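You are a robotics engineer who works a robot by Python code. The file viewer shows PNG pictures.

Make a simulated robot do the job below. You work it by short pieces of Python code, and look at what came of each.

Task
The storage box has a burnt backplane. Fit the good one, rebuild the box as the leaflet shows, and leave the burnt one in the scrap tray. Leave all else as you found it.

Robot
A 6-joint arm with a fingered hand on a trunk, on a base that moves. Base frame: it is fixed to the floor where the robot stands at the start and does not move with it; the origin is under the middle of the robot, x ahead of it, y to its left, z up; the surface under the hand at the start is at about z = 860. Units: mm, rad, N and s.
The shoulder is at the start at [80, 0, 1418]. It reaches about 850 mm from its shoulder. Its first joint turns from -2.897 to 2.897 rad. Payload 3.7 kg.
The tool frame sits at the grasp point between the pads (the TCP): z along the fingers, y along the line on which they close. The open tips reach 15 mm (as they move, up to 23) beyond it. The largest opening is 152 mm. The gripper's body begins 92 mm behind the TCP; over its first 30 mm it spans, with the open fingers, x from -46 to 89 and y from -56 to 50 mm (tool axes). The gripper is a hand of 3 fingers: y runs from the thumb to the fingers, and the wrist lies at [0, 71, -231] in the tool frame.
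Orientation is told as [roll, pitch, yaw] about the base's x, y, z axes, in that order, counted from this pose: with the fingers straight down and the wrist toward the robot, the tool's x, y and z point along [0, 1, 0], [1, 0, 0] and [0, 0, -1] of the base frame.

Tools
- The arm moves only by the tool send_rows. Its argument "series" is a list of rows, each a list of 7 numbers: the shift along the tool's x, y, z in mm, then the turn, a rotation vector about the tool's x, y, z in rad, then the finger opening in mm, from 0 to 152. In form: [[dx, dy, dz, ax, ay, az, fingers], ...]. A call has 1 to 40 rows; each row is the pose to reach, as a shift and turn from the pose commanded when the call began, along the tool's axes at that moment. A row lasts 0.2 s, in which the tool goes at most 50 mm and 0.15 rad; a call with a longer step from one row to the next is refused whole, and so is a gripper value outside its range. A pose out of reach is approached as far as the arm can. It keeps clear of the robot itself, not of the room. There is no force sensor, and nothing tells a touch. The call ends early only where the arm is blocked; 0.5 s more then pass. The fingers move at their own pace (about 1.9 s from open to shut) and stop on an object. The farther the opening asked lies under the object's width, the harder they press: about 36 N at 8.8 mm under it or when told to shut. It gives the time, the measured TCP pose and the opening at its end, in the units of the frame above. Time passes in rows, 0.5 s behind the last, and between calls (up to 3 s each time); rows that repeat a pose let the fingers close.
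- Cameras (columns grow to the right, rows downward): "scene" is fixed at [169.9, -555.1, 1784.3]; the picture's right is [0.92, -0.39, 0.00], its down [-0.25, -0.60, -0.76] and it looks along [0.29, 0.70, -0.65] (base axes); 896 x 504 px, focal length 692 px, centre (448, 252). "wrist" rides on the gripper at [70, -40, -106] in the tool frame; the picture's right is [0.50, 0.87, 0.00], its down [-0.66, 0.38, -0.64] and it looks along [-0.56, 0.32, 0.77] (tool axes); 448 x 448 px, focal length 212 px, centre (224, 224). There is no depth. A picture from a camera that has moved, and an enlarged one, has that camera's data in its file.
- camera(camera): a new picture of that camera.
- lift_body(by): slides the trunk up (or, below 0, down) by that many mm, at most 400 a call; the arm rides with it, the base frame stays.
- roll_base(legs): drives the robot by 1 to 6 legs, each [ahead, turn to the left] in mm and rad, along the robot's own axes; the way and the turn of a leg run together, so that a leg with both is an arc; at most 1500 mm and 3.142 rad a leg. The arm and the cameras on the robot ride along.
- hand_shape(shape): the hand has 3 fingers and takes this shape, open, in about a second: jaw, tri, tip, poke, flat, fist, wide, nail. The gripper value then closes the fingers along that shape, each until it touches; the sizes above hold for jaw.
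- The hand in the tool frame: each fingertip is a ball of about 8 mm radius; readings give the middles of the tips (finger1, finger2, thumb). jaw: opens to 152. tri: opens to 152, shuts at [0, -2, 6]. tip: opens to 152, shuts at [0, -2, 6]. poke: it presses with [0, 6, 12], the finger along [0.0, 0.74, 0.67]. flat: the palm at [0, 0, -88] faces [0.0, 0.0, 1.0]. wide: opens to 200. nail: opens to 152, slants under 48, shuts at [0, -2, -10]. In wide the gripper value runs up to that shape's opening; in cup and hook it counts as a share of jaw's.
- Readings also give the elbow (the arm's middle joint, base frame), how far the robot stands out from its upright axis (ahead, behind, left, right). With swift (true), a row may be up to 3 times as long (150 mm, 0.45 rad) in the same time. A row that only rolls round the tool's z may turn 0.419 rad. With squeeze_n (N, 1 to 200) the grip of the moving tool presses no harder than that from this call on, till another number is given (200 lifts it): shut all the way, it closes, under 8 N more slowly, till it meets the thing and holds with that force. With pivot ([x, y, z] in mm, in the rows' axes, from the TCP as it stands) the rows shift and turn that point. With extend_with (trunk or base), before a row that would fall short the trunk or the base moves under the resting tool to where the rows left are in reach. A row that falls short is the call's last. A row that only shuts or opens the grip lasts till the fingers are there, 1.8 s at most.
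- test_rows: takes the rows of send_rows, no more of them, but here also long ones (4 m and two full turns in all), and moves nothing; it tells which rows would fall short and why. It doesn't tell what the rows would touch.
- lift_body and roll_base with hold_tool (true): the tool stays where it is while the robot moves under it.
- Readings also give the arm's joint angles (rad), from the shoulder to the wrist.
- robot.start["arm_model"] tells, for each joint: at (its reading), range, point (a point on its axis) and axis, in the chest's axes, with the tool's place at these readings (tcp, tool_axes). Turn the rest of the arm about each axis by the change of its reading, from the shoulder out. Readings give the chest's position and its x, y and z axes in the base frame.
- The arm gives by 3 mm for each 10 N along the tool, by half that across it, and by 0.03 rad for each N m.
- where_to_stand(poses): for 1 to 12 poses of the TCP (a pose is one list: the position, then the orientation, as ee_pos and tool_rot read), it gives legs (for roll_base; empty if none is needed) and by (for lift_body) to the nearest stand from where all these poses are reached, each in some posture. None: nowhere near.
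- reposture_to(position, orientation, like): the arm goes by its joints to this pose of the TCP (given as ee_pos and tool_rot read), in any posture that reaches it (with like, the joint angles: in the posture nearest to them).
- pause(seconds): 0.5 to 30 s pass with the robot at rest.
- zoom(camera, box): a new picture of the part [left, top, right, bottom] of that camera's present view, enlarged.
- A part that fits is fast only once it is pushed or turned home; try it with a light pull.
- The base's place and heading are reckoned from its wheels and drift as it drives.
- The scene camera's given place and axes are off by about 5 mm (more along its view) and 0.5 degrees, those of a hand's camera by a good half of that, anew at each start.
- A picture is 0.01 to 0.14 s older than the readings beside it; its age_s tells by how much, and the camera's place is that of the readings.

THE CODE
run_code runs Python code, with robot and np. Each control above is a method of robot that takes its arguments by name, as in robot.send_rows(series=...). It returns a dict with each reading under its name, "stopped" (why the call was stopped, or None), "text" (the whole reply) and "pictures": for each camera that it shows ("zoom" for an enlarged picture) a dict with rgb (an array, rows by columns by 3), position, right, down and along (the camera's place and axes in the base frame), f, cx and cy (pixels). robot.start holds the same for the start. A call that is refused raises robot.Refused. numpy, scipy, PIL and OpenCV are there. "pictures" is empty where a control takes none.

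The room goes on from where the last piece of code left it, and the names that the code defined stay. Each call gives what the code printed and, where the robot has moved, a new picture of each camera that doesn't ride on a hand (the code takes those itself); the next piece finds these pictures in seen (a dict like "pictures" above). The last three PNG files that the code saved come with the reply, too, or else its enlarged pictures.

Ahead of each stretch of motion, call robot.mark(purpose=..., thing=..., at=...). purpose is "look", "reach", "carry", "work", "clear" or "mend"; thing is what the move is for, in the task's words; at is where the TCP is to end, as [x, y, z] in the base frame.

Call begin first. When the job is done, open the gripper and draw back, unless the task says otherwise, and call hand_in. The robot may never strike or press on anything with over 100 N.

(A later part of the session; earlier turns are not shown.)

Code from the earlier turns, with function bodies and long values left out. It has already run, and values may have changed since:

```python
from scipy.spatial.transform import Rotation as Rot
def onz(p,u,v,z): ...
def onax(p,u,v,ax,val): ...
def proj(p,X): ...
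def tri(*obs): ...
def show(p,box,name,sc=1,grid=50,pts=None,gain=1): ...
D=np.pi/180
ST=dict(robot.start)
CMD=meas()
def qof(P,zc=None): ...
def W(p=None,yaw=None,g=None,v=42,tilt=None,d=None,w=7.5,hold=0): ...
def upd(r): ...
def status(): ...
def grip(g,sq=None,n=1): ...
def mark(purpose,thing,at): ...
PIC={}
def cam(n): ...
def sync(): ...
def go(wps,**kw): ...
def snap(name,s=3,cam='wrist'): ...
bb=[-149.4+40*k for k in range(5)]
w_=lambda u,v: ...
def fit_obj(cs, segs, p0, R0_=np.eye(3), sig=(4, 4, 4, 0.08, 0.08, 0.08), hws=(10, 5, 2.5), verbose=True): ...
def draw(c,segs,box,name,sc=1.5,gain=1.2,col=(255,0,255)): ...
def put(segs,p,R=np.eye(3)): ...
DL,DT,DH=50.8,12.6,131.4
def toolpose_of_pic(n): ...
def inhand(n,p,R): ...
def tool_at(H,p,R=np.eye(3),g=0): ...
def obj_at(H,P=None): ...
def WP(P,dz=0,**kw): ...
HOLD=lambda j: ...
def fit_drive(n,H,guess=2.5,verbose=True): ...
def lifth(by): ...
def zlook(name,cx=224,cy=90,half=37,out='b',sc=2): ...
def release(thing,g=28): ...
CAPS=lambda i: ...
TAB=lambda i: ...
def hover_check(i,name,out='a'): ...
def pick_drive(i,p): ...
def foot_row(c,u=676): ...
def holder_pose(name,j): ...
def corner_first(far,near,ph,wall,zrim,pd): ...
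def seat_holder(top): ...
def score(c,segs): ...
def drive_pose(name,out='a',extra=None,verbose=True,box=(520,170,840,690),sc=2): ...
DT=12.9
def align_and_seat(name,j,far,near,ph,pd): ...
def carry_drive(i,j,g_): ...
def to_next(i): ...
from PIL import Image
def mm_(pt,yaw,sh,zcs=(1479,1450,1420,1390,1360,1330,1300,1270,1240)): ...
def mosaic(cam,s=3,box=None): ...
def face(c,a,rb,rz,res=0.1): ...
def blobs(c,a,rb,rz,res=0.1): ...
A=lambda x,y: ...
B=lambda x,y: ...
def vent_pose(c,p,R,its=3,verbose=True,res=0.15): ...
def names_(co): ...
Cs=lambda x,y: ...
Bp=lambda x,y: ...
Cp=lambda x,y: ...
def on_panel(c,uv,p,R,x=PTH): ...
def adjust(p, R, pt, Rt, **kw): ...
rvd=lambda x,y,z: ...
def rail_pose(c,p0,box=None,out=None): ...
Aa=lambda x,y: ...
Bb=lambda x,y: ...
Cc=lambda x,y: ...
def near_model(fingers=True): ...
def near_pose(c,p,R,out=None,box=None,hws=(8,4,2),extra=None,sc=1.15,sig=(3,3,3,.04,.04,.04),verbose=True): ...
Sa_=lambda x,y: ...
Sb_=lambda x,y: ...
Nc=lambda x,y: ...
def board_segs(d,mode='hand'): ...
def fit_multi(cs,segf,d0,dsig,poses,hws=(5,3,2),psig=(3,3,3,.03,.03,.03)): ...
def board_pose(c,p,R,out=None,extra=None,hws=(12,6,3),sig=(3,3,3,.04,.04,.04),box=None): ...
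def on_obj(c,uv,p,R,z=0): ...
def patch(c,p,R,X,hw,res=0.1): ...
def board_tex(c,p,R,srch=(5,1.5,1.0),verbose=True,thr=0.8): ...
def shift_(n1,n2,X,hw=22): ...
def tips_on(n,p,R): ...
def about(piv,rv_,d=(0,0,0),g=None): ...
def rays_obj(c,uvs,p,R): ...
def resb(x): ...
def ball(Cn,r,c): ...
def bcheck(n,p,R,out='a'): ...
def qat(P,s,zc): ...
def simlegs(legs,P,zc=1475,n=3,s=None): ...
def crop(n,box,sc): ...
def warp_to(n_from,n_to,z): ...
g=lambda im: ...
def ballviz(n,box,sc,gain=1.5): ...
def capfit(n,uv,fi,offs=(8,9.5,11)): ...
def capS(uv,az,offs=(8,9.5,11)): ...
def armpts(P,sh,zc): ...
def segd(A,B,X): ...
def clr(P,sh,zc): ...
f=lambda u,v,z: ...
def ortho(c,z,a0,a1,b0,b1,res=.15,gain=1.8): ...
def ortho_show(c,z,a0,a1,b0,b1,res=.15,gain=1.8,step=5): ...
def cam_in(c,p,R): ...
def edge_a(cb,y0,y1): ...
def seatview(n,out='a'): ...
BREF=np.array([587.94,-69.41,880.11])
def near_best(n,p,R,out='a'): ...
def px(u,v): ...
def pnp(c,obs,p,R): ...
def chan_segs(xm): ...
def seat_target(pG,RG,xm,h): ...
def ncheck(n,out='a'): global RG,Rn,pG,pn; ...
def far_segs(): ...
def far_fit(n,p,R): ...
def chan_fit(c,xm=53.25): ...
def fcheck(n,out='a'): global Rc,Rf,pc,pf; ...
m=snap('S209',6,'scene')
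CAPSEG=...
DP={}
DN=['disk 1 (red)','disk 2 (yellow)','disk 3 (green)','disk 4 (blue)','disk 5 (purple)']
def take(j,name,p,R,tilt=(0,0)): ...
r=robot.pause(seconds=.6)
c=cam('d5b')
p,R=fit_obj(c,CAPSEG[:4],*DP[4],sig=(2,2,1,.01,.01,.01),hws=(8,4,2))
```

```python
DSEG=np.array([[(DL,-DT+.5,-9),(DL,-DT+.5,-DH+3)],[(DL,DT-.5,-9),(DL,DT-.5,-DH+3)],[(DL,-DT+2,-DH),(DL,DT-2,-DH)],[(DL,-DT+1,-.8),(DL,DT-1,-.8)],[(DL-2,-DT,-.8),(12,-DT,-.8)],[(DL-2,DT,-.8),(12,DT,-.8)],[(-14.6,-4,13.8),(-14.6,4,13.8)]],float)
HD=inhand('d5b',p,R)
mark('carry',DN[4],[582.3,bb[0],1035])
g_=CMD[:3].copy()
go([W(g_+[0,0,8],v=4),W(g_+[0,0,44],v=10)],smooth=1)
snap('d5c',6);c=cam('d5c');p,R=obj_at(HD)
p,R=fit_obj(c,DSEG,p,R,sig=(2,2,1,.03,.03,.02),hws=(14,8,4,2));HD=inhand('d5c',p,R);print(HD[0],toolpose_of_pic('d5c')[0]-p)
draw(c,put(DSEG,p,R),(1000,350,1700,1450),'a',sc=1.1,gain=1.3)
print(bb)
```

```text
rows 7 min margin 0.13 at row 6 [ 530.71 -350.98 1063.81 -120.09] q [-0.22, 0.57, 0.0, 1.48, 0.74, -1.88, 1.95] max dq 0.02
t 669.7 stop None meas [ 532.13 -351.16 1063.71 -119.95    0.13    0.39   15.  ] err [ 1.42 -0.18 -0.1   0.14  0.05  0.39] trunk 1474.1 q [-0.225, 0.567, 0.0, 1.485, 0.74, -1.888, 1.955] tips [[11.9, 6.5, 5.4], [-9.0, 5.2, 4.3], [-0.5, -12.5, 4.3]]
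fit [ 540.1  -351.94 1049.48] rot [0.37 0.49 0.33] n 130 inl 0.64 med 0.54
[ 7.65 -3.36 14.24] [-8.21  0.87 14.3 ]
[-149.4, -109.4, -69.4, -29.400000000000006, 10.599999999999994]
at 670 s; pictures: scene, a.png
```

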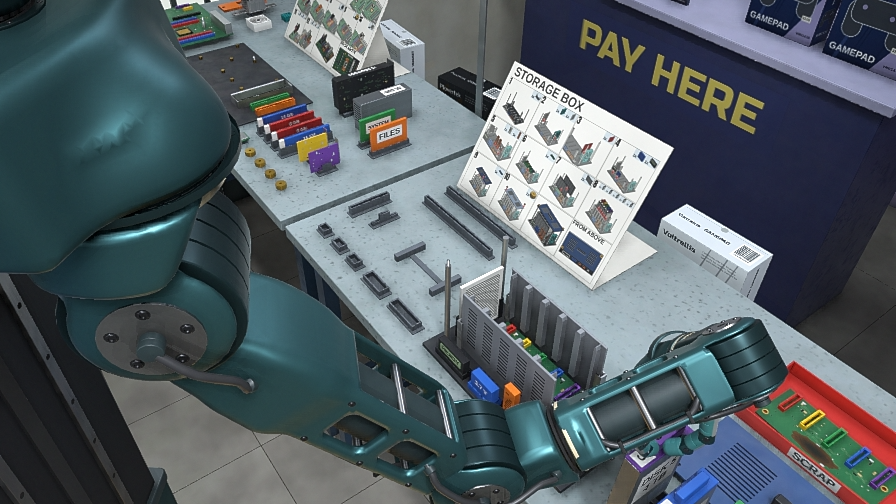

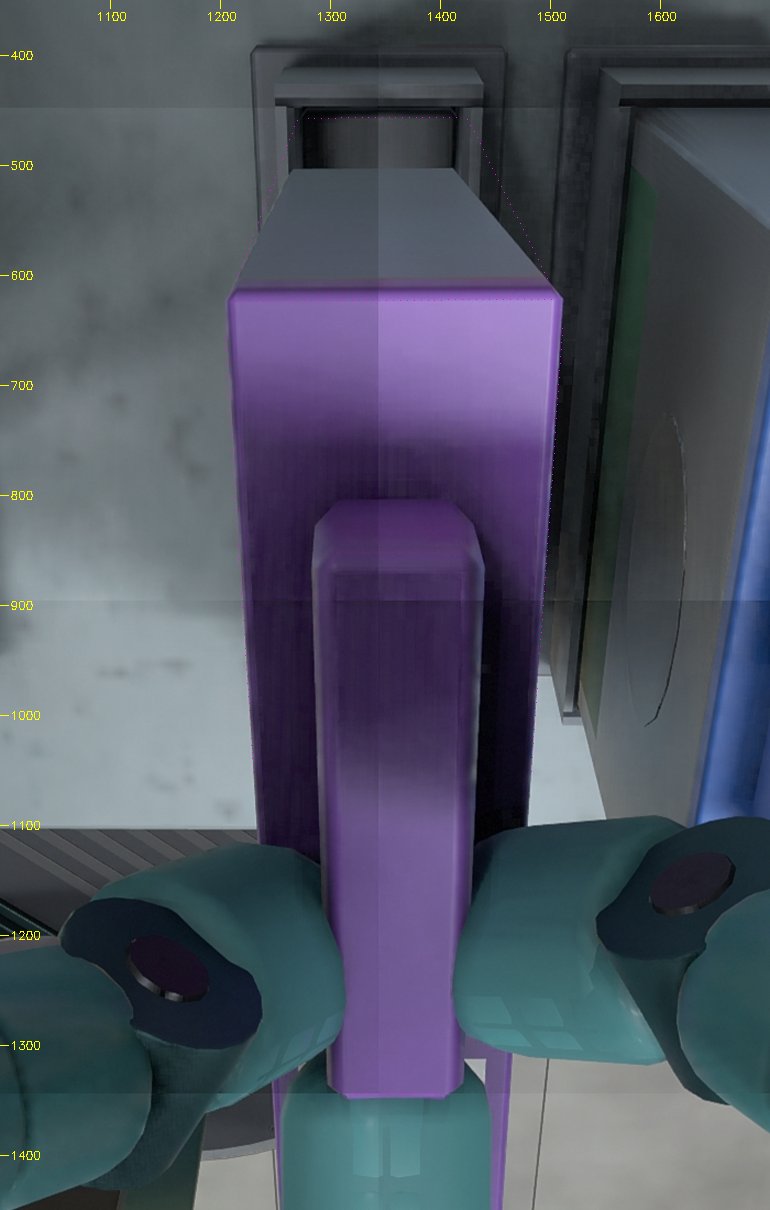

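```python
def drive_fit(n,p,R,pits=(-2,-1,0,1,2,3,4,5),rolls=(-.8,0,.8),out='a',extra=None,box=(1000,350,1700,1450),sc=1.1):
    c=cam(n);res=[];piv=p+R@[-5,0,9]
    for pt in pits:
        for ro in rolls:
            dR=rvd(ro,pt,0);p0=piv+dR@(p-piv);R0_=dR@R
            try: p_,R_=fit_obj(c,DSEG,p0,R0_,sig=(2,2,1,.03,.03,.02),hws=(7,3.5,2),verbose=False)
            except Exception: continue
            res.append((score(c,put(DSEG[:3],p_,R_))+.5*score(c,put(DSEG[3:],p_,R_)),p_,R_))
    res.sort(key=lambda r:-r[0]);s,p,R=res[0]
    p,R=fit_obj(c,DSEG,p,R,sig=(2,2,1,.03,.03,.02),hws=(2.5,2))
    print('scores',[(round(r[0]),round(Rot.from_matrix(r[2]).as_rotvec()[1]/D,1)) for r in res[:8]])
    if out: draw(c,put(DSEG,p,R) if extra is None else np.vstack([put(DSEG,p,R),extra]),box,out,sc=sc,gain=1.3)
    return p,R
pd,Rd=drive_fit('d5c',p,R);HD=inhand('d5c',pd,Rd);print(HD[0],toolpose_of_pic('d5c')[0]-pd)
def bay_hover(i,H,xf=47,dz=4.5,pit=4.0,box=np.array([587.9,-69.85,880.1])):
    R=rvd(0,pit,0);far=box+[xf,bb[i]+69.4,118+dz];return tool_at(H,far-R@[DL,0,-DH],R,0)
for i in range(5):
    Ph=bay_hover(i,HD);print(Ph.round(1),[round(qof(Ph+[0,0,dz,0,0,0,0])[1],2) for dz in (30,10,0,-60,-115)])
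Ph=bay_hover(0,HD)
Ps=go([W([545,-345,1130],v=30),W([572,-300,1200],yaw=-130,v=30),W([578,-235,1203],yaw=-130,v=28),W([Ph[0],Ph[1]-12,1190],yaw=-125,tilt=Ph[4:6],v=25),WP(Ph,18,v=16),WP(Ph,0,v=6)],dry=True,smooth=2)
for P in Ps:
    p,R=obj_at(HD,P);print(P[:4].round(),(p+R@[-DL,0,-DH]).round(),(p+R@[DL,0,-DH]).round(),round(qof(P)[1],2))
```

```text
fit [ 539.9  -351.94 1050.2 ] rot [1.03 3.19 0.19] n 137 inl 0.82 med 0.24
scores [(66, np.float64(3.2)), (66, np.float64(3.2)), (66, np.float64(3.2)), (65, np.float64(3.2)), (65, np.float64(3.2)), (65, np.float64(3.2)), (65, np.float64(3.2)), (65, np.float64(3.2))]
[ 7.47 -3.26 13.52] [-8.01  0.87 13.57]
[ 585.6 -148.7 1150.9 -120.1   -0.9    1.2    0. ] [np.float64(0.11), np.float64(0.15), np.float64(0.17), np.float64(0.31), np.float64(0.46)]
[ 585.6 -108.7 1150.9 -120.1   -0.9    1.2    0. ] [np.float64(0.15), np.float64(0.19), np.float64(0.21), np.float64(0.36), np.float64(0.5)]
[ 585.6  -68.7 1150.9 -120.1   -0.9    1.2    0. ] [np.float64(0.19), np.float64(0.24), np.float64(0.26), np.float64(0.41), np.float64(0.56)]
[ 585.6  -28.7 1150.9 -120.1   -0.9    1.2    0. ] [np.float64(0.25), np.float64(0.29), np.float64(0.31), np.float64(0.46), np.float64(0.6)]
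[ 585.6   11.3 1150.9 -120.1   -0.9    1.2    0. ] [np.float64(0.31), np.float64(0.35), np.float64(0.37), np.float64(0.48), np.float64(0.55)]
rows 18 min margin 0.02 at row 4 [ 558.89 -321.85 1166.02 -125.19] q [-0.31, 0.73, 0.0, 1.6, 0.75, -1.99, 2.27] max dq 0.10
every row is in reach
fingertips at the last pose, as now bent (base frame): [[611.0, -12.0, 1146.0], [591.0, -4.0, 1147.0], [605.0, 10.0, 1147.0]]
[ 532. -350. 1071. -120.] [ 483. -349.  929.] [ 585. -349.  924.] 0.11
[ 537. -348. 1091. -120.] [ 488. -347.  949.] [ 589. -347.  944.] 0.07
[ 543. -345. 1118. -120.] [ 494. -343.  976.] [ 595. -344.  971.] 0.03
[ 550. -336. 1143. -122.] [ 501. -333. 1001.] [ 603. -336.  996.] 0.02
[ 559. -322. 1166. -125.] [ 510. -316. 1024.] [ 611. -325. 1019.] 0.02
[ 567. -306. 1187. -128.] [ 519. -298. 1045.] [ 619. -312. 1040.] 0.02
[ 573. -286. 1199. -130.] [ 525. -277. 1057.] [ 625. -294. 1052.] 0.02
[ 576. -261. 1202. -130.] [ 527. -251. 1060.] [ 627. -268. 1055.] 0.03
[ 578. -235. 1202. -130.] [ 530. -226. 1059.] [ 630. -243. 1054.] 0.05
[ 580. -212. 1199. -128.] [ 531. -204. 1057.] [ 631. -219. 1051.] 0.06
[ 583. -188. 1195. -127.] [ 532. -183. 1053.] [ 633. -195. 1047.] 0.08
[ 585. -168. 1189. -125.] [ 533. -165. 1048.] [ 634. -173. 1041.] 0.1
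[ 586. -155. 1180. -123.] [ 534. -154. 1038.] [ 635. -159. 1031.] 0.12
[ 586. -150. 1169. -121.] [ 534. -151. 1028.] [ 635. -152. 1021.] 0.13
[ 586. -149. 1162. -120.] [ 534. -150. 1021.] [ 635. -150. 1014.] 0.15
[ 586. -149. 1157. -120.] [ 534. -150. 1015.] [ 635. -150. 1008.] 0.16
[ 586. -149. 1152. -120.] [ 534. -150. 1011.] [ 635. -150. 1004.] 0.17
[ 586. -149. 1151. -120.] [ 534. -150. 1010.] [ 635. -150. 1003.] 0.17
at 670 s; pictures: scene, a.png
```

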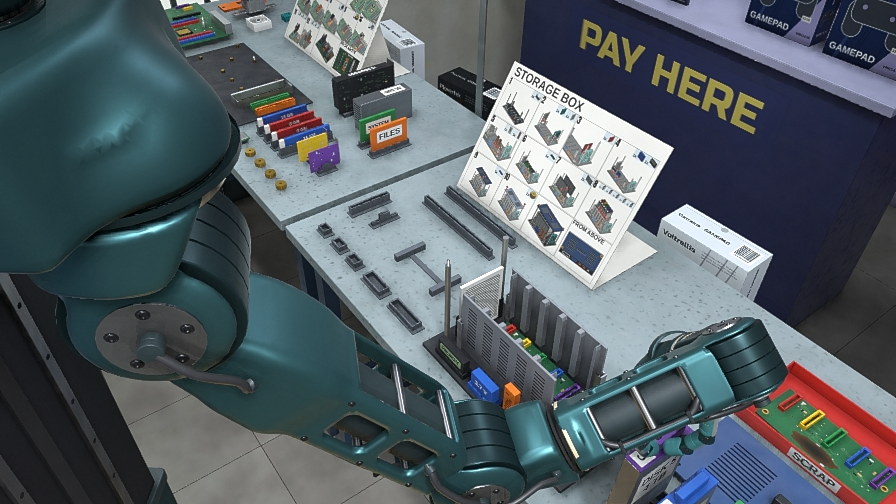

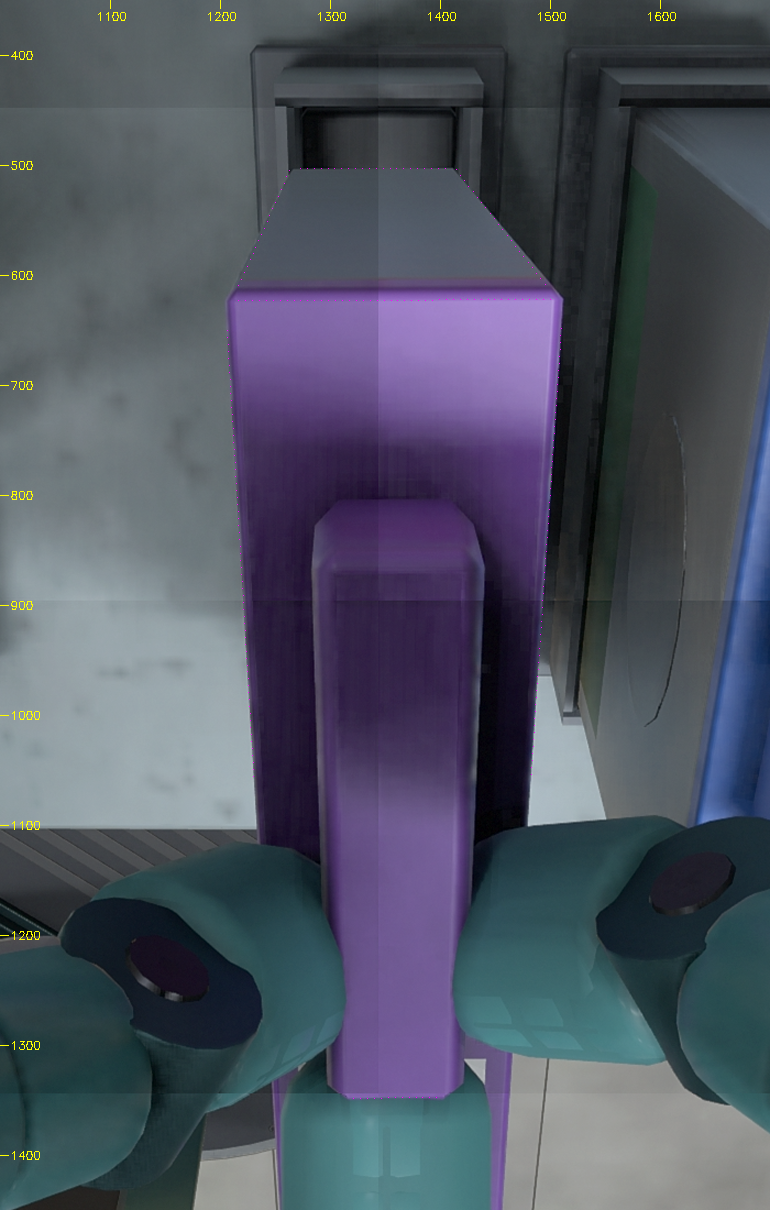

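```python
go([W([545,-345,1125],yaw=-123,v=30),W([572,-302,1200],yaw=-133,v=30),W([578,-235,1203],yaw=-131,v=28),W([Ph[0],Ph[1]-12,1190],yaw=-125,tilt=Ph[4:6],v=25),WP(Ph,18,v=16),WP(Ph,0,v=6)],smooth=2)
snap('d5d',6);c=cam('d5d');p,R=obj_at(HD)
pd,Rd=drive_fit('d5d',p,R,pits=(-1.5,-.7,0,.7,1.5),rolls=(0,),box=(700,250,2000,900),sc=1.2);HD=inhand('d5d',pd,Rd);print(HD[0],pd+Rd@[DL,0,-DH],pd+Rd@[-DL,0,-DH])
Image.fromarray(ortho_show(c,998.1,620,655,-190,-50,.09,1.4,step=2)).save('b.png')
m=snap('S211',6,'scene');show(m,(3050,1550,3950,2450),'c',sc=1.3,grid=100,gain=1.3)
```

```text
rows 18 min margin 0.04 at row 5 [ 567.76 -306.67 1187.73 -131.28] q [-0.35, 0.76, 0.0, 1.64, 0.7, -1.97, 2.4] max dq 0.10
t 673.8 stop None meas [ 585.93 -150.   1150.13 -119.92   -0.93    1.22   15.3 ] err [ 0.36 -1.29 -0.75  0.16 -0.01  0.03] trunk 1474.1 q [-0.684, 0.723, 0.0, 1.546, 0.593, -1.836, 2.402] tips [[11.9, 6.5, 5.4], [-9.0, 5.2, 4.3], [-0.5, -12.5, 4.3]]
fit [ 593.99 -150.69 1136.41] rot [0.38 3.85 0.22] n 138 inl 0.83 med 0.26
scores [(62, np.float64(3.8)), (62, np.float64(3.8)), (61, np.float64(3.8)), (58, np.float64(2.9)), (47, np.float64(3.9))]
[ 7.74 -3.42 13.5 ] [ 635.86 -149.63 1001.9 ] [ 534.49 -150.04 1008.72]
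at 674 s; pictures: scene, a.png, b.png, c.png
```

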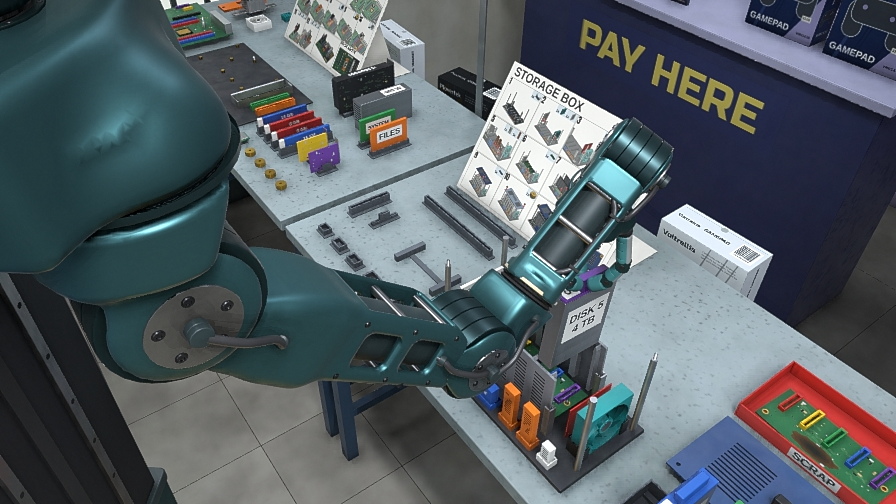

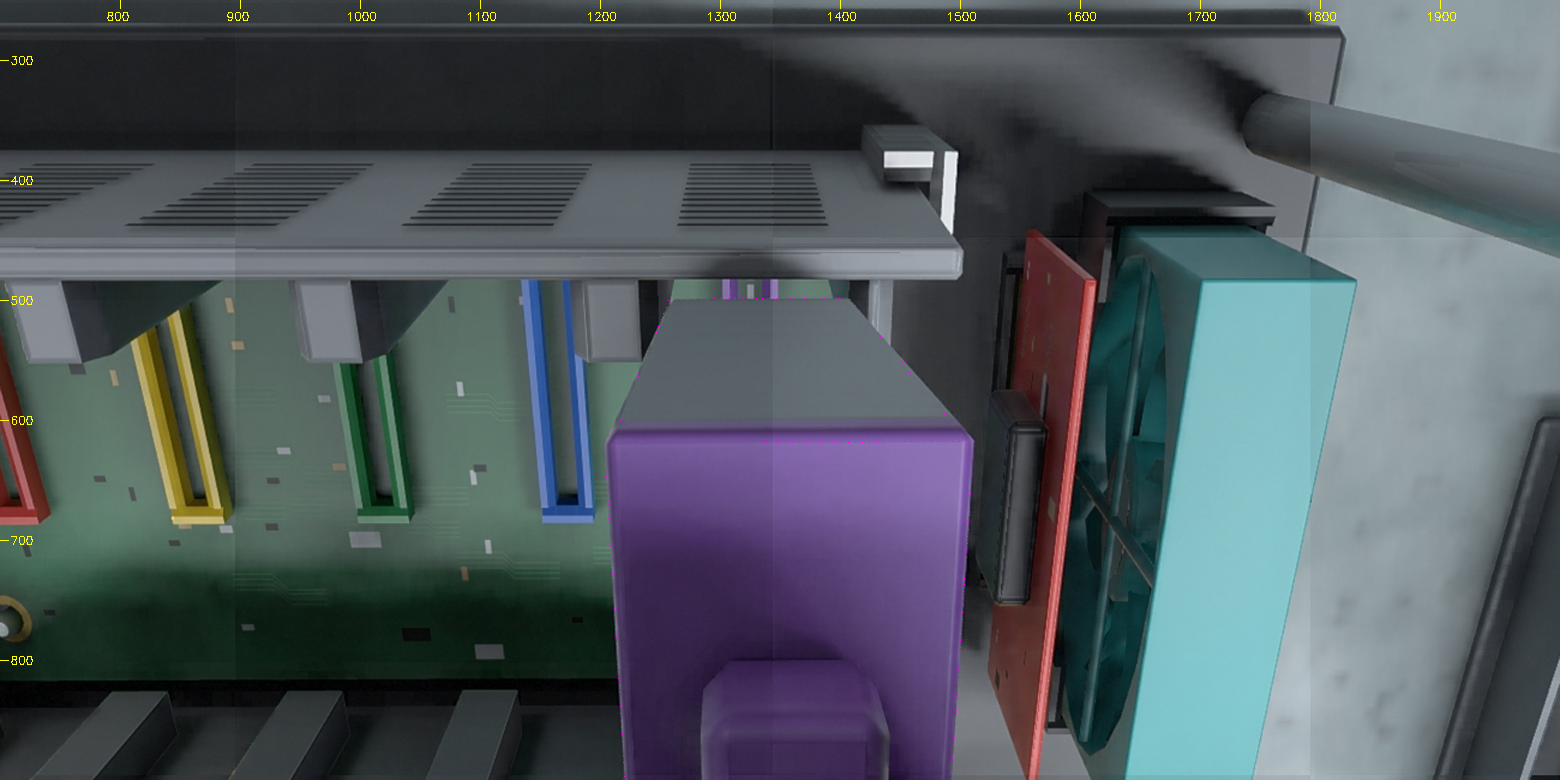

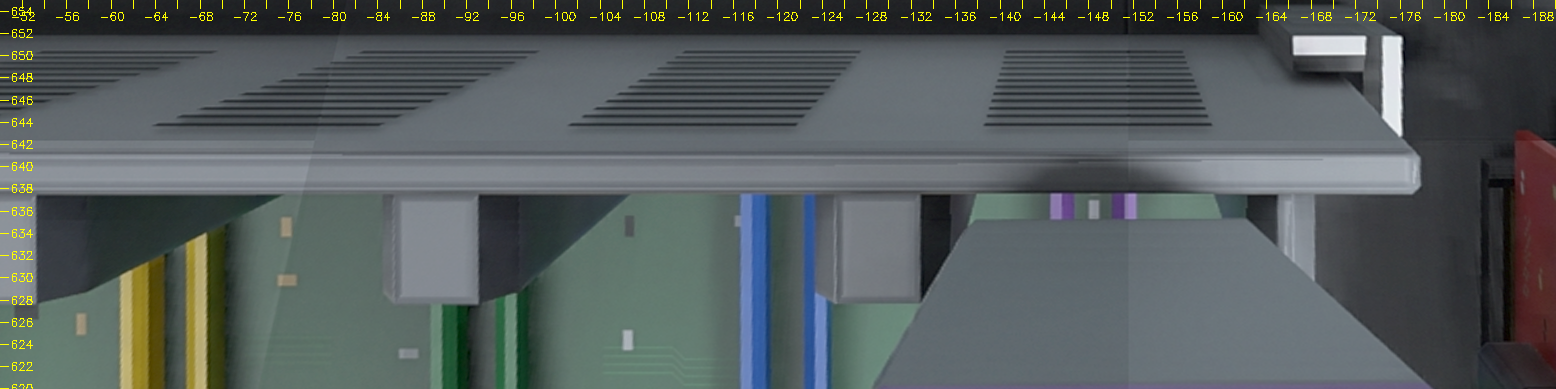

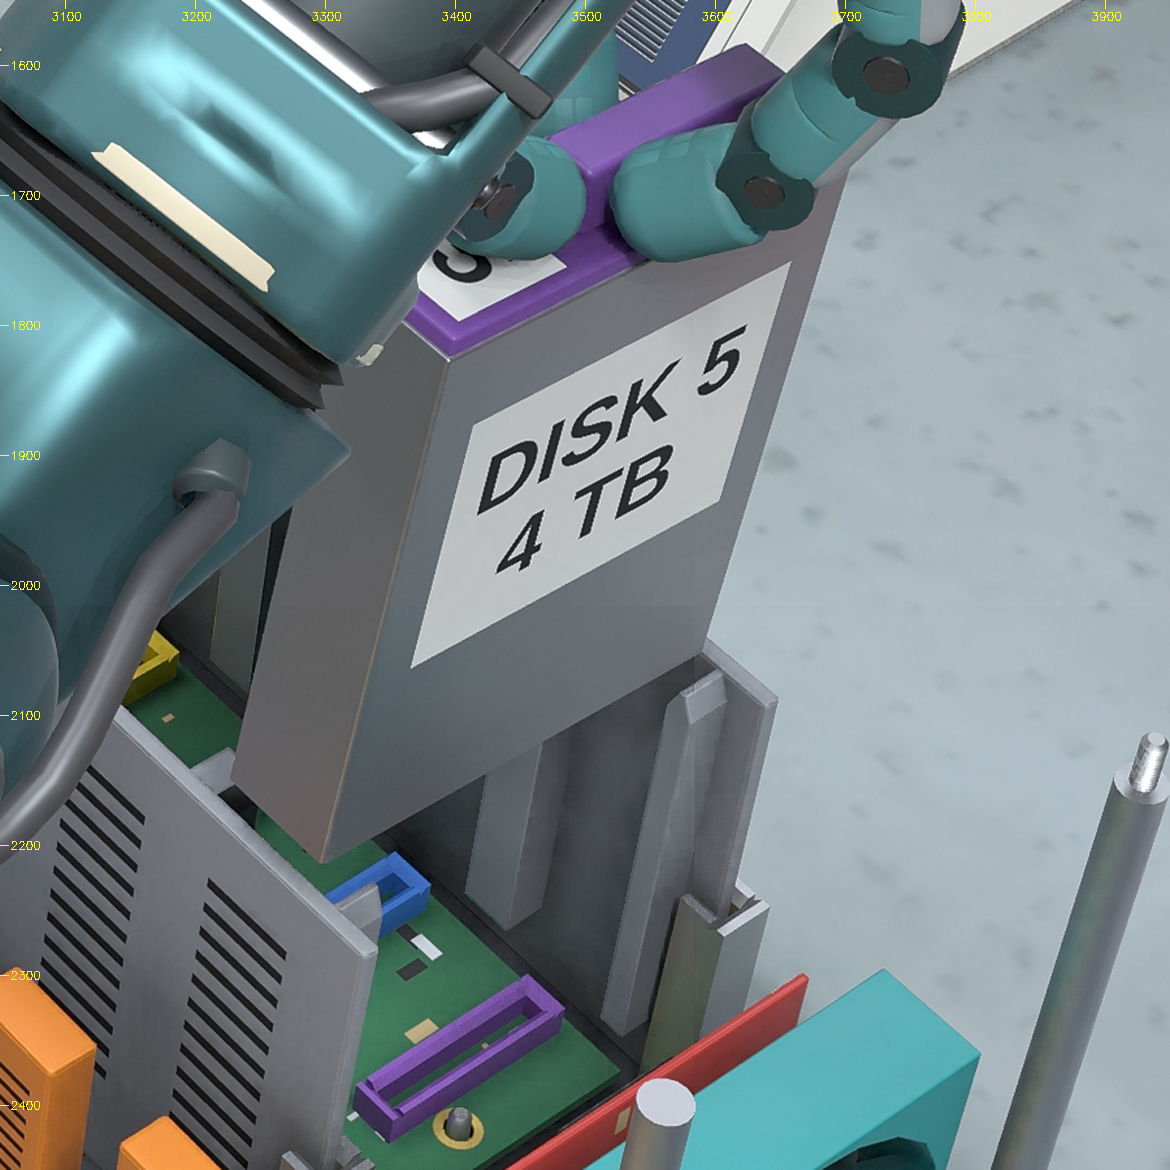

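```python
sync();c0=CMD[:3].copy()
go([W(c0+[-.4,.8,-2],v=2),W(c0+[-.4,.8,-7],v=2.5),W(c0+[5.0,.8,-7],v=2.5)],smooth=.8)
def dcheck(n,b0,scene=True):
    global pd,Rd,HD
    snap(n,6);c=cam(n);p,R=obj_at(HD)
    pd,Rd=drive_fit(n,p,R,pits=(-1.4,-.7,0,.7,1.4),rolls=(0,),out=None);HD=inhand(n,pd,Rd);print('in hand',HD[0],'far',pd+Rd@[DL,0,-DH],'near',pd+Rd@[-DL,0,-DH])
    Image.fromarray(ortho_show(c,998.1,620,655,b0-60,b0+60,.08,1.4,step=2)).save('b.png')
    if scene:
        m=snap('S'+n,6,'scene');u=proj(cam('S'+n),[588,b0,1000]);show(m,(u[0]-330,u[1]-220,u[0]+330,u[1]+240),'c',sc=2,grid=100,gain=1.3)
dcheck('d5e',-149)
```

```text
rows 7 min margin 0.17 at row 0 [ 585.42 -148.39 1149.9  -120.08] q [-0.69, 0.72, 0.0, 1.55, 0.59, -1.83, 2.41] max dq 0.01
t 675.7 stop None meas [ 591.31 -149.42 1143.2  -119.94   -0.96    1.21   15.2 ] err [ 0.71 -1.46 -0.63  0.14 -0.06  0.04] trunk 1474.1 q [-0.686, 0.726, 0.0, 1.511, 0.586, -1.808, 2.384] tips [[11.9, 6.5, 5.4], [-9.0, 5.2, 4.3], [-0.5, -12.5, 4.3]]
fit [ 599.96 -150.45 1130.06] rot [0.25 4.73 0.17] n 134 inl 0.89 med 0.30
scores [(68, np.float64(4.7)), (68, np.float64(4.7)), (58, np.float64(4.0)), (49, np.float64(3.1)), (44, np.float64(2.9))]
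in hand [ 8.15 -3.66 13.05] far [ 639.76 -149.74  994.93] near [ 538.5  -150.05 1003.3 ]
at 676 s; pictures: scene, b.png, c.png
```

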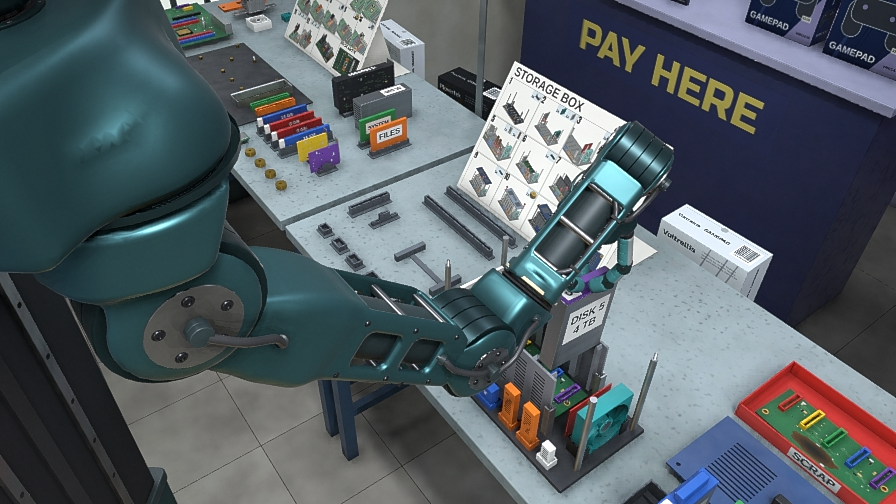

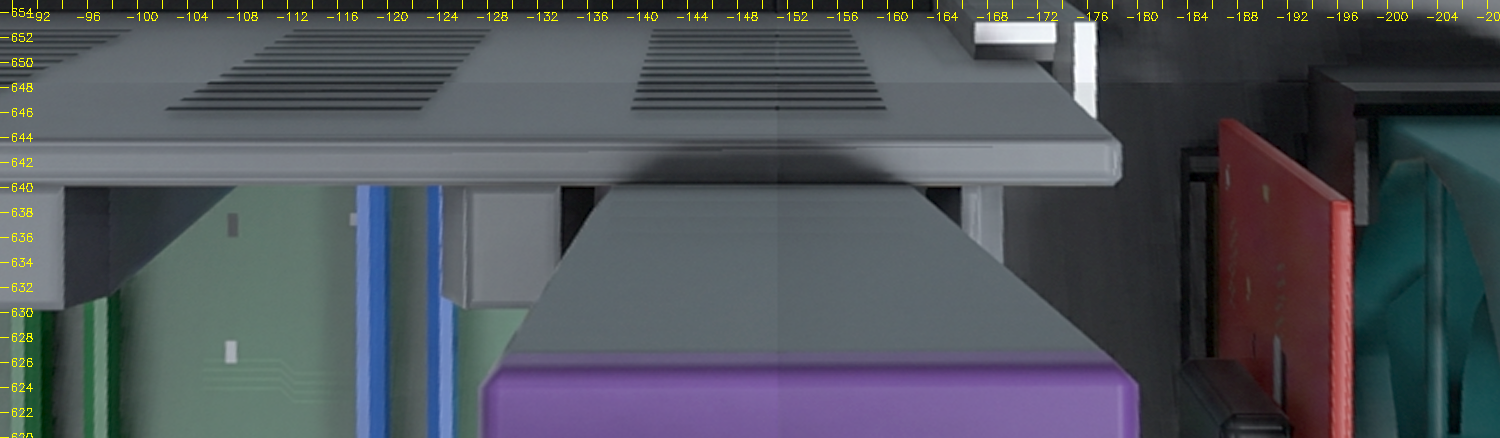

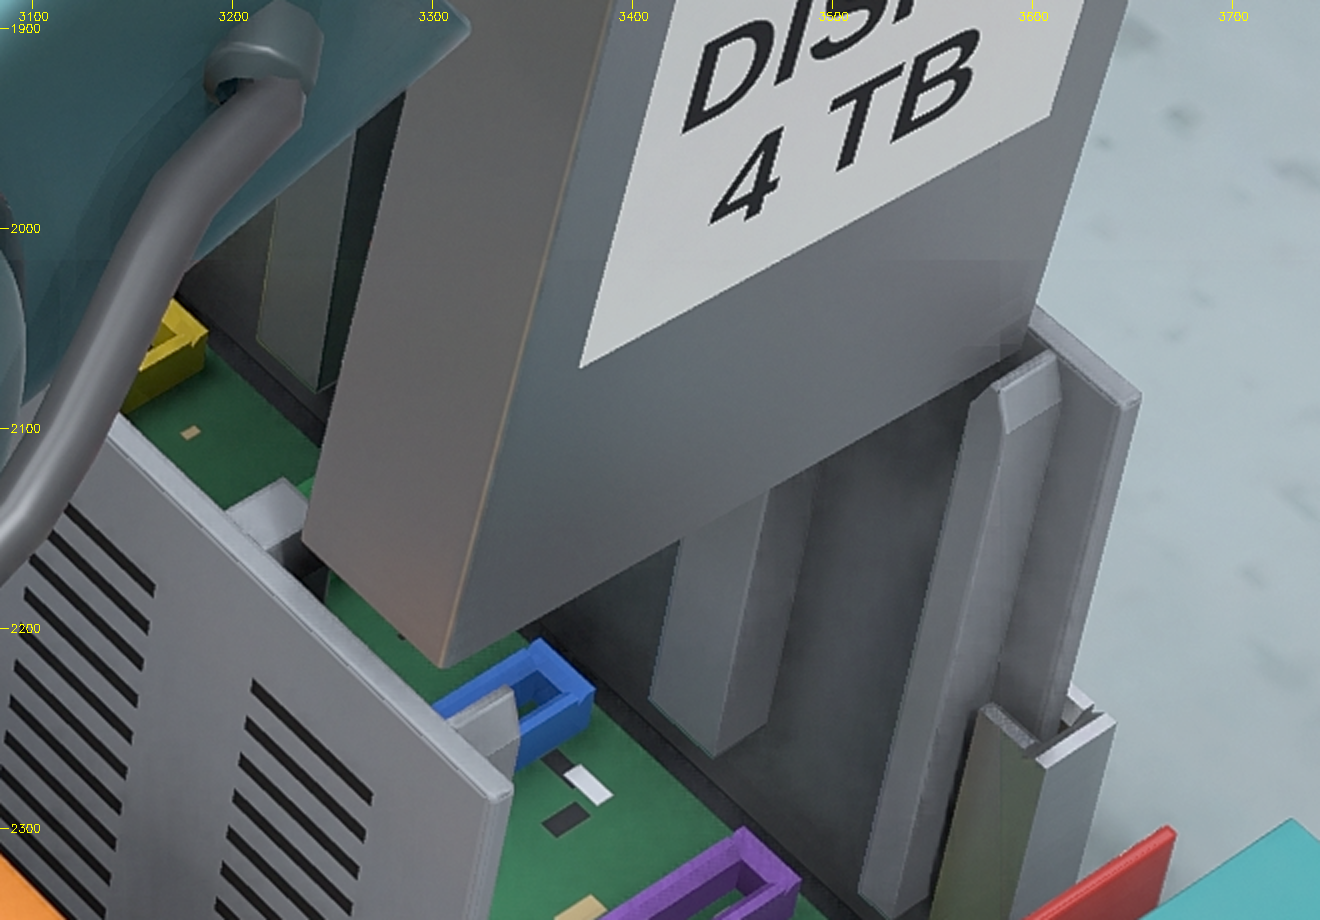

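```python
cs=cam('Sd5e');cw=cam('d5e')
SSEG=np.array([[(-DL,DT-1,-DH),(-DL,-DT+1,-DH)],[(-DL+2,-DT,-DH),(DL-8,-DT,-DH)],[(-DL,DT,-DH+3),(-DL,DT,-DH+50)],[(DL,-DT,-DH+8),(DL,-DT,-DH+70)]],float)
ps,Rs=fit_obj(cs,SSEG,pd,Rd,sig=(1,.3,1,.003,.01,.003),hws=(8,4,2));print('scene: far',ps+Rs@[DL,0,-DH],'near',ps+Rs@[-DL,0,-DH])
u=proj(cs,[588,-149,1000]);f=lambda x,y:(int(u[0]-330)+x/2,int(u[1]-220)+y/2)
print('near panel inner top',onz(cs,*f(120,413),998.1),onz(cs,*f(513,786),998.1),'outer',onz(cs,*f(492,800),998.1))
print('far panel outer top',onz(cs,*f(1141,394),998.1),onz(cs,*f(1040,307),998.1))
print('near corner',[onax(cs,*f(443,668),1,b_) for b_ in (-163.4,-162.9,-162.4)])
print('far corner',[onax(cs,*f(1026,338),1,b_) for b_ in (-162.6,)])
draw(cs,put(SSEG,ps,Rs),(u[0]-330,u[1]-120,u[0]+330,u[1]+240),'a',sc=2.3,gain=1.3)
```

```text
fit [ 600.25 -150.24 1130.82] rot [0.38 4.94 0.34] n 83 inl 0.64 med 0.72
scene: far [ 639.54 -149.08  995.54] near [ 538.32 -149.71 1004.29]
near panel inner top [ 537.94 -105.33  998.1 ] [ 537.33 -176.74  998.1 ] outer [ 533.86 -176.81  998.1 ]
far panel outer top [ 643.37 -177.7   998.1 ] [ 643.66 -160.11  998.1 ]
near corner [array([ 537.1, -163.4, 1006.9]), array([ 537.7 , -162.9 , 1005.98]), array([ 538.31, -162.4 , 1005.05])]
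far corner [array([ 638.64, -162.6 ,  997.85])]
at 676 s; pictures: a.png
```

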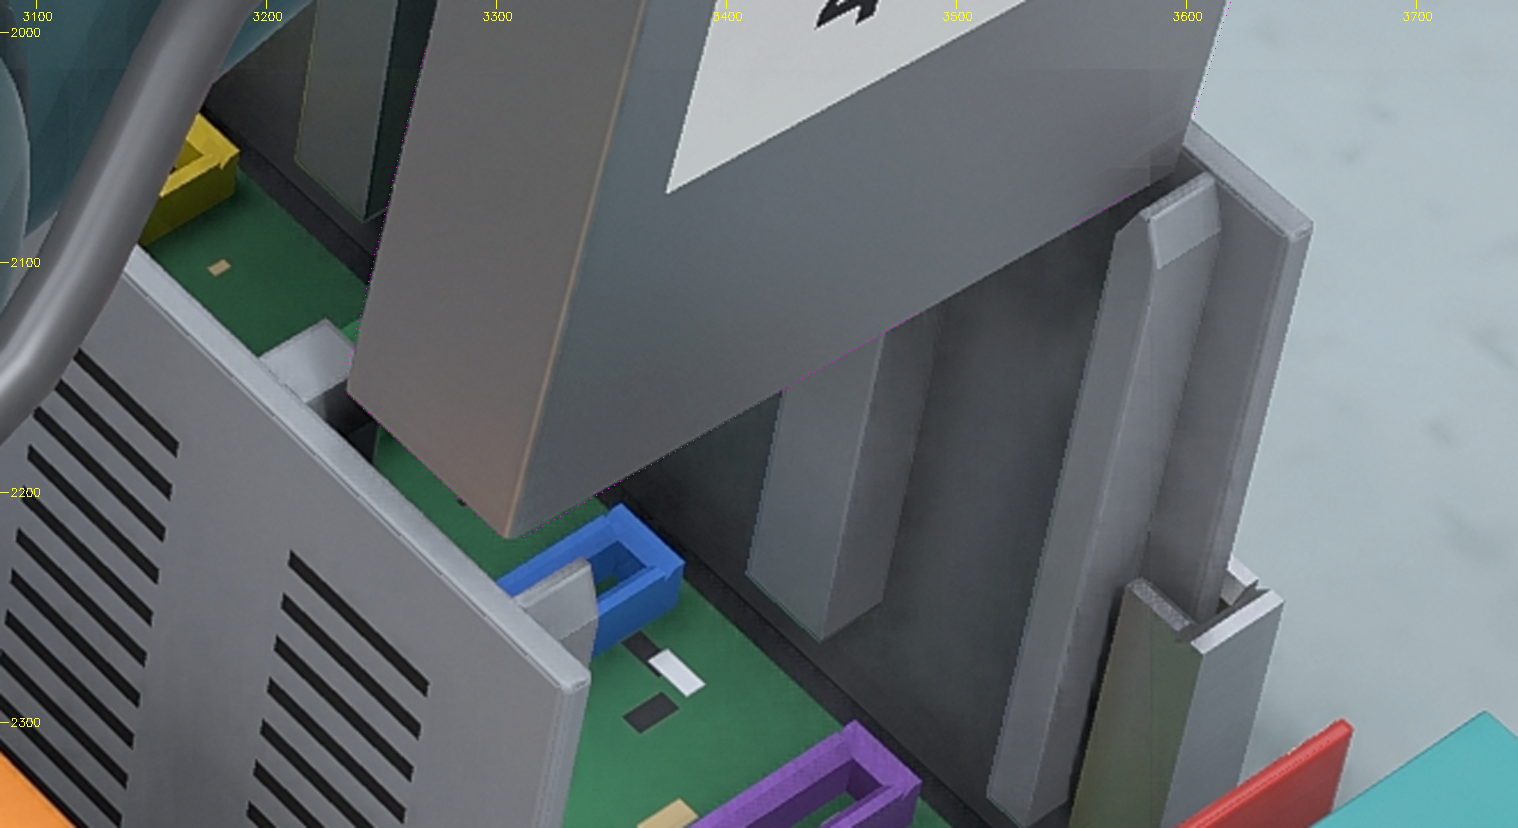

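```python
sync();piv=pd+Rd@[DL,0,-DH]
P1=about(piv,(0,-2,0),d=(.6,.3,0));print(P1-CMD)
go([WP(P1,0,v=2,w=.7),WP(P1,-6,v=2)],smooth=.8)
dcheck('d5f',-149)
```

```text
[-4.57  0.3  -1.81  0.    0.   -2.    0.  ]
rows 7 min margin 0.20 at row 0 [ 589.62 -147.84 1143.47 -120.08] q [-0.69, 0.72, 0.0, 1.53, 0.58, -1.81, 2.39] max dq 0.02
t 677.6 stop None meas [ 585.5  -147.71 1135.68 -119.94   -1.03   -0.61   15.2 ] err [-0.45 -0.11 -0.34  0.14 -0.14  0.21] trunk 1474.1 q [-0.689, 0.679, 0.0, 1.571, 0.581, -1.791, 2.375] tips [[11.9, 6.5, 5.4], [-9.0, 5.2, 4.3], [-0.5, -12.5, 4.3]]
fit [ 594.37 -148.98 1122.73] rot [-0.15  2.78  0.22] n 134 inl 0.95 med 0.25
scores [(72, np.float64(2.8)), (66, np.float64(2.9)), (53, np.float64(1.9)), (50, np.float64(1.5)), (44, np.float64(3.9))]
in hand [ 8.23 -3.65 12.89] far [ 638.74 -149.15  989.02] near [ 537.26 -149.53  993.95]
at 678 s; pictures: scene, b.png, c.png
```

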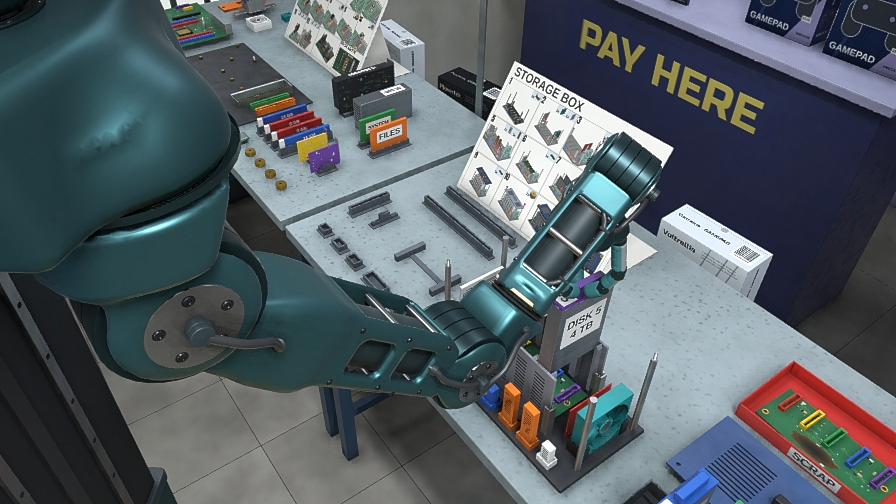

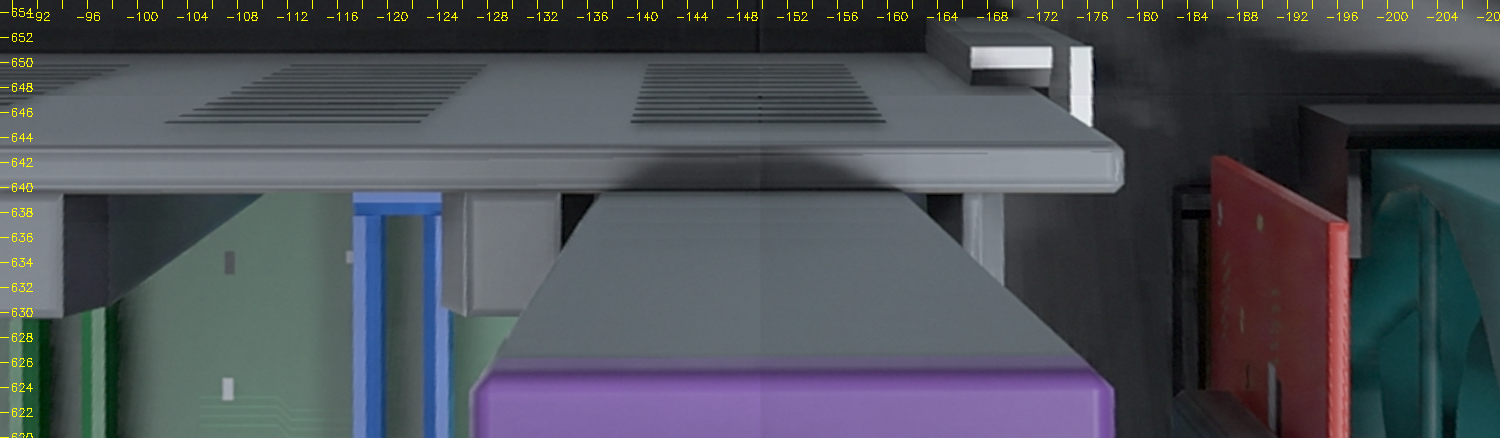

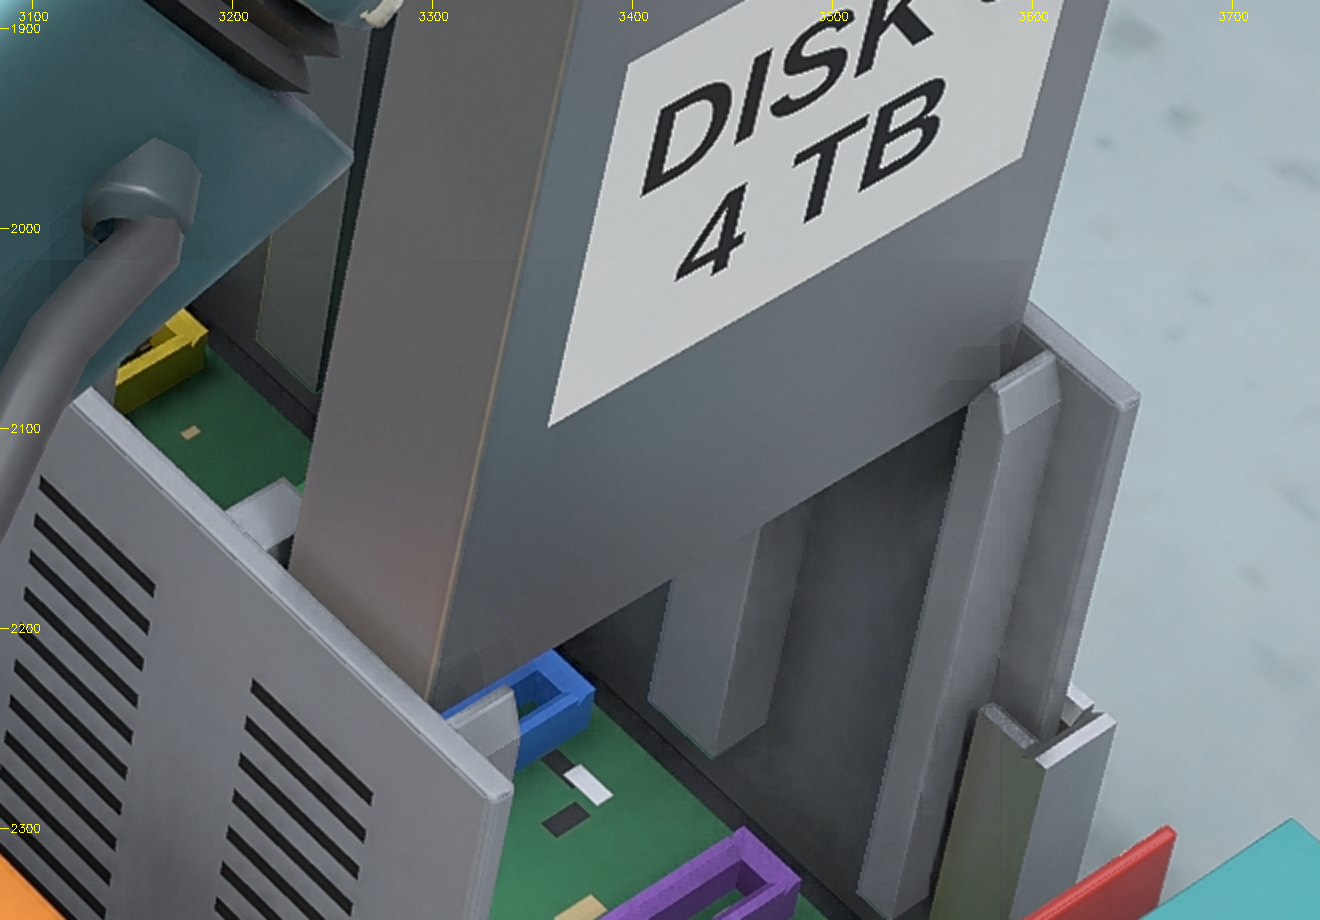

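```python
def box_from(n):
    try:
        p,R=board_tex(cam(n),BREF,np.eye(3),srch=(3,1.5,1));return p,R
    except Exception as e: print('no board',e);return None
bx=box_from('d5f')
sync()
Pn=adjust(pd,Rd,[587.8,-149.4,1108],np.eye(3));print(Pn-CMD)
go([WP(Pn,0,v=4,w=.9),WP(Pn,-70,v=12),WP(Pn,-79,v=5)],smooth=1.2)
snap('d5g',6);p,R=obj_at(HD)
pd,Rd=fit_obj(cam('d5g'),np.vstack([DSEG[3:],[[(DL,s*(DT-.5),-9),(DL,s*(DT-.5),-25)] for s in (1,-1)]]),p,R,sig=(2,2,1,.01,.01,.01),hws=(7,3,2));print(inhand('d5g',pd,Rd)[0],HD[0])
draw(cam('d5g'),put(DSEG,pd,Rd),(500,200,2200,1500),'a',sc=.8,gain=1.3)
m=snap('S212',6,'scene');show(m,(3050,1850,3950,2650),'c',sc=1.3,grid=100,gain=1.3)
```

```text
board [588.04 -69.94 879.86] [ 0.09 -0.02  0.05] n 14 inl 14 med 0.13
[ -7.21  -0.42 -15.15  -0.22   0.14  -2.78   0.  ]
rows 14 min margin 0.22 at row 0 [ 585.35 -147.7  1134.77 -120.09] q [-0.69, 0.67, 0.0, 1.58, 0.58, -1.78, 2.37] max dq 0.03
t 680.9 stop None meas [ 579.34 -148.   1042.8  -119.96   -0.75   -3.28   15.3 ] err [ 0.53  0.08  0.77  0.33 -0.    0.32] trunk 1474.1 q [-0.688, 0.513, 0.0, 1.491, 0.569, -1.545, 2.217] tips [[11.9, 6.5, 5.4], [-9.0, 5.2, 4.3], [-0.5, -12.5, 4.3]]
fit [ 588.78 -149.13 1030.13] rot [0.26 0.41 0.18] n 91 inl 0.81 med 0.23
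[ 8.15 -3.66 13.1 ] [ 8.23 -3.65 12.89]
at 681 s; pictures: scene, a.png, c.png
```

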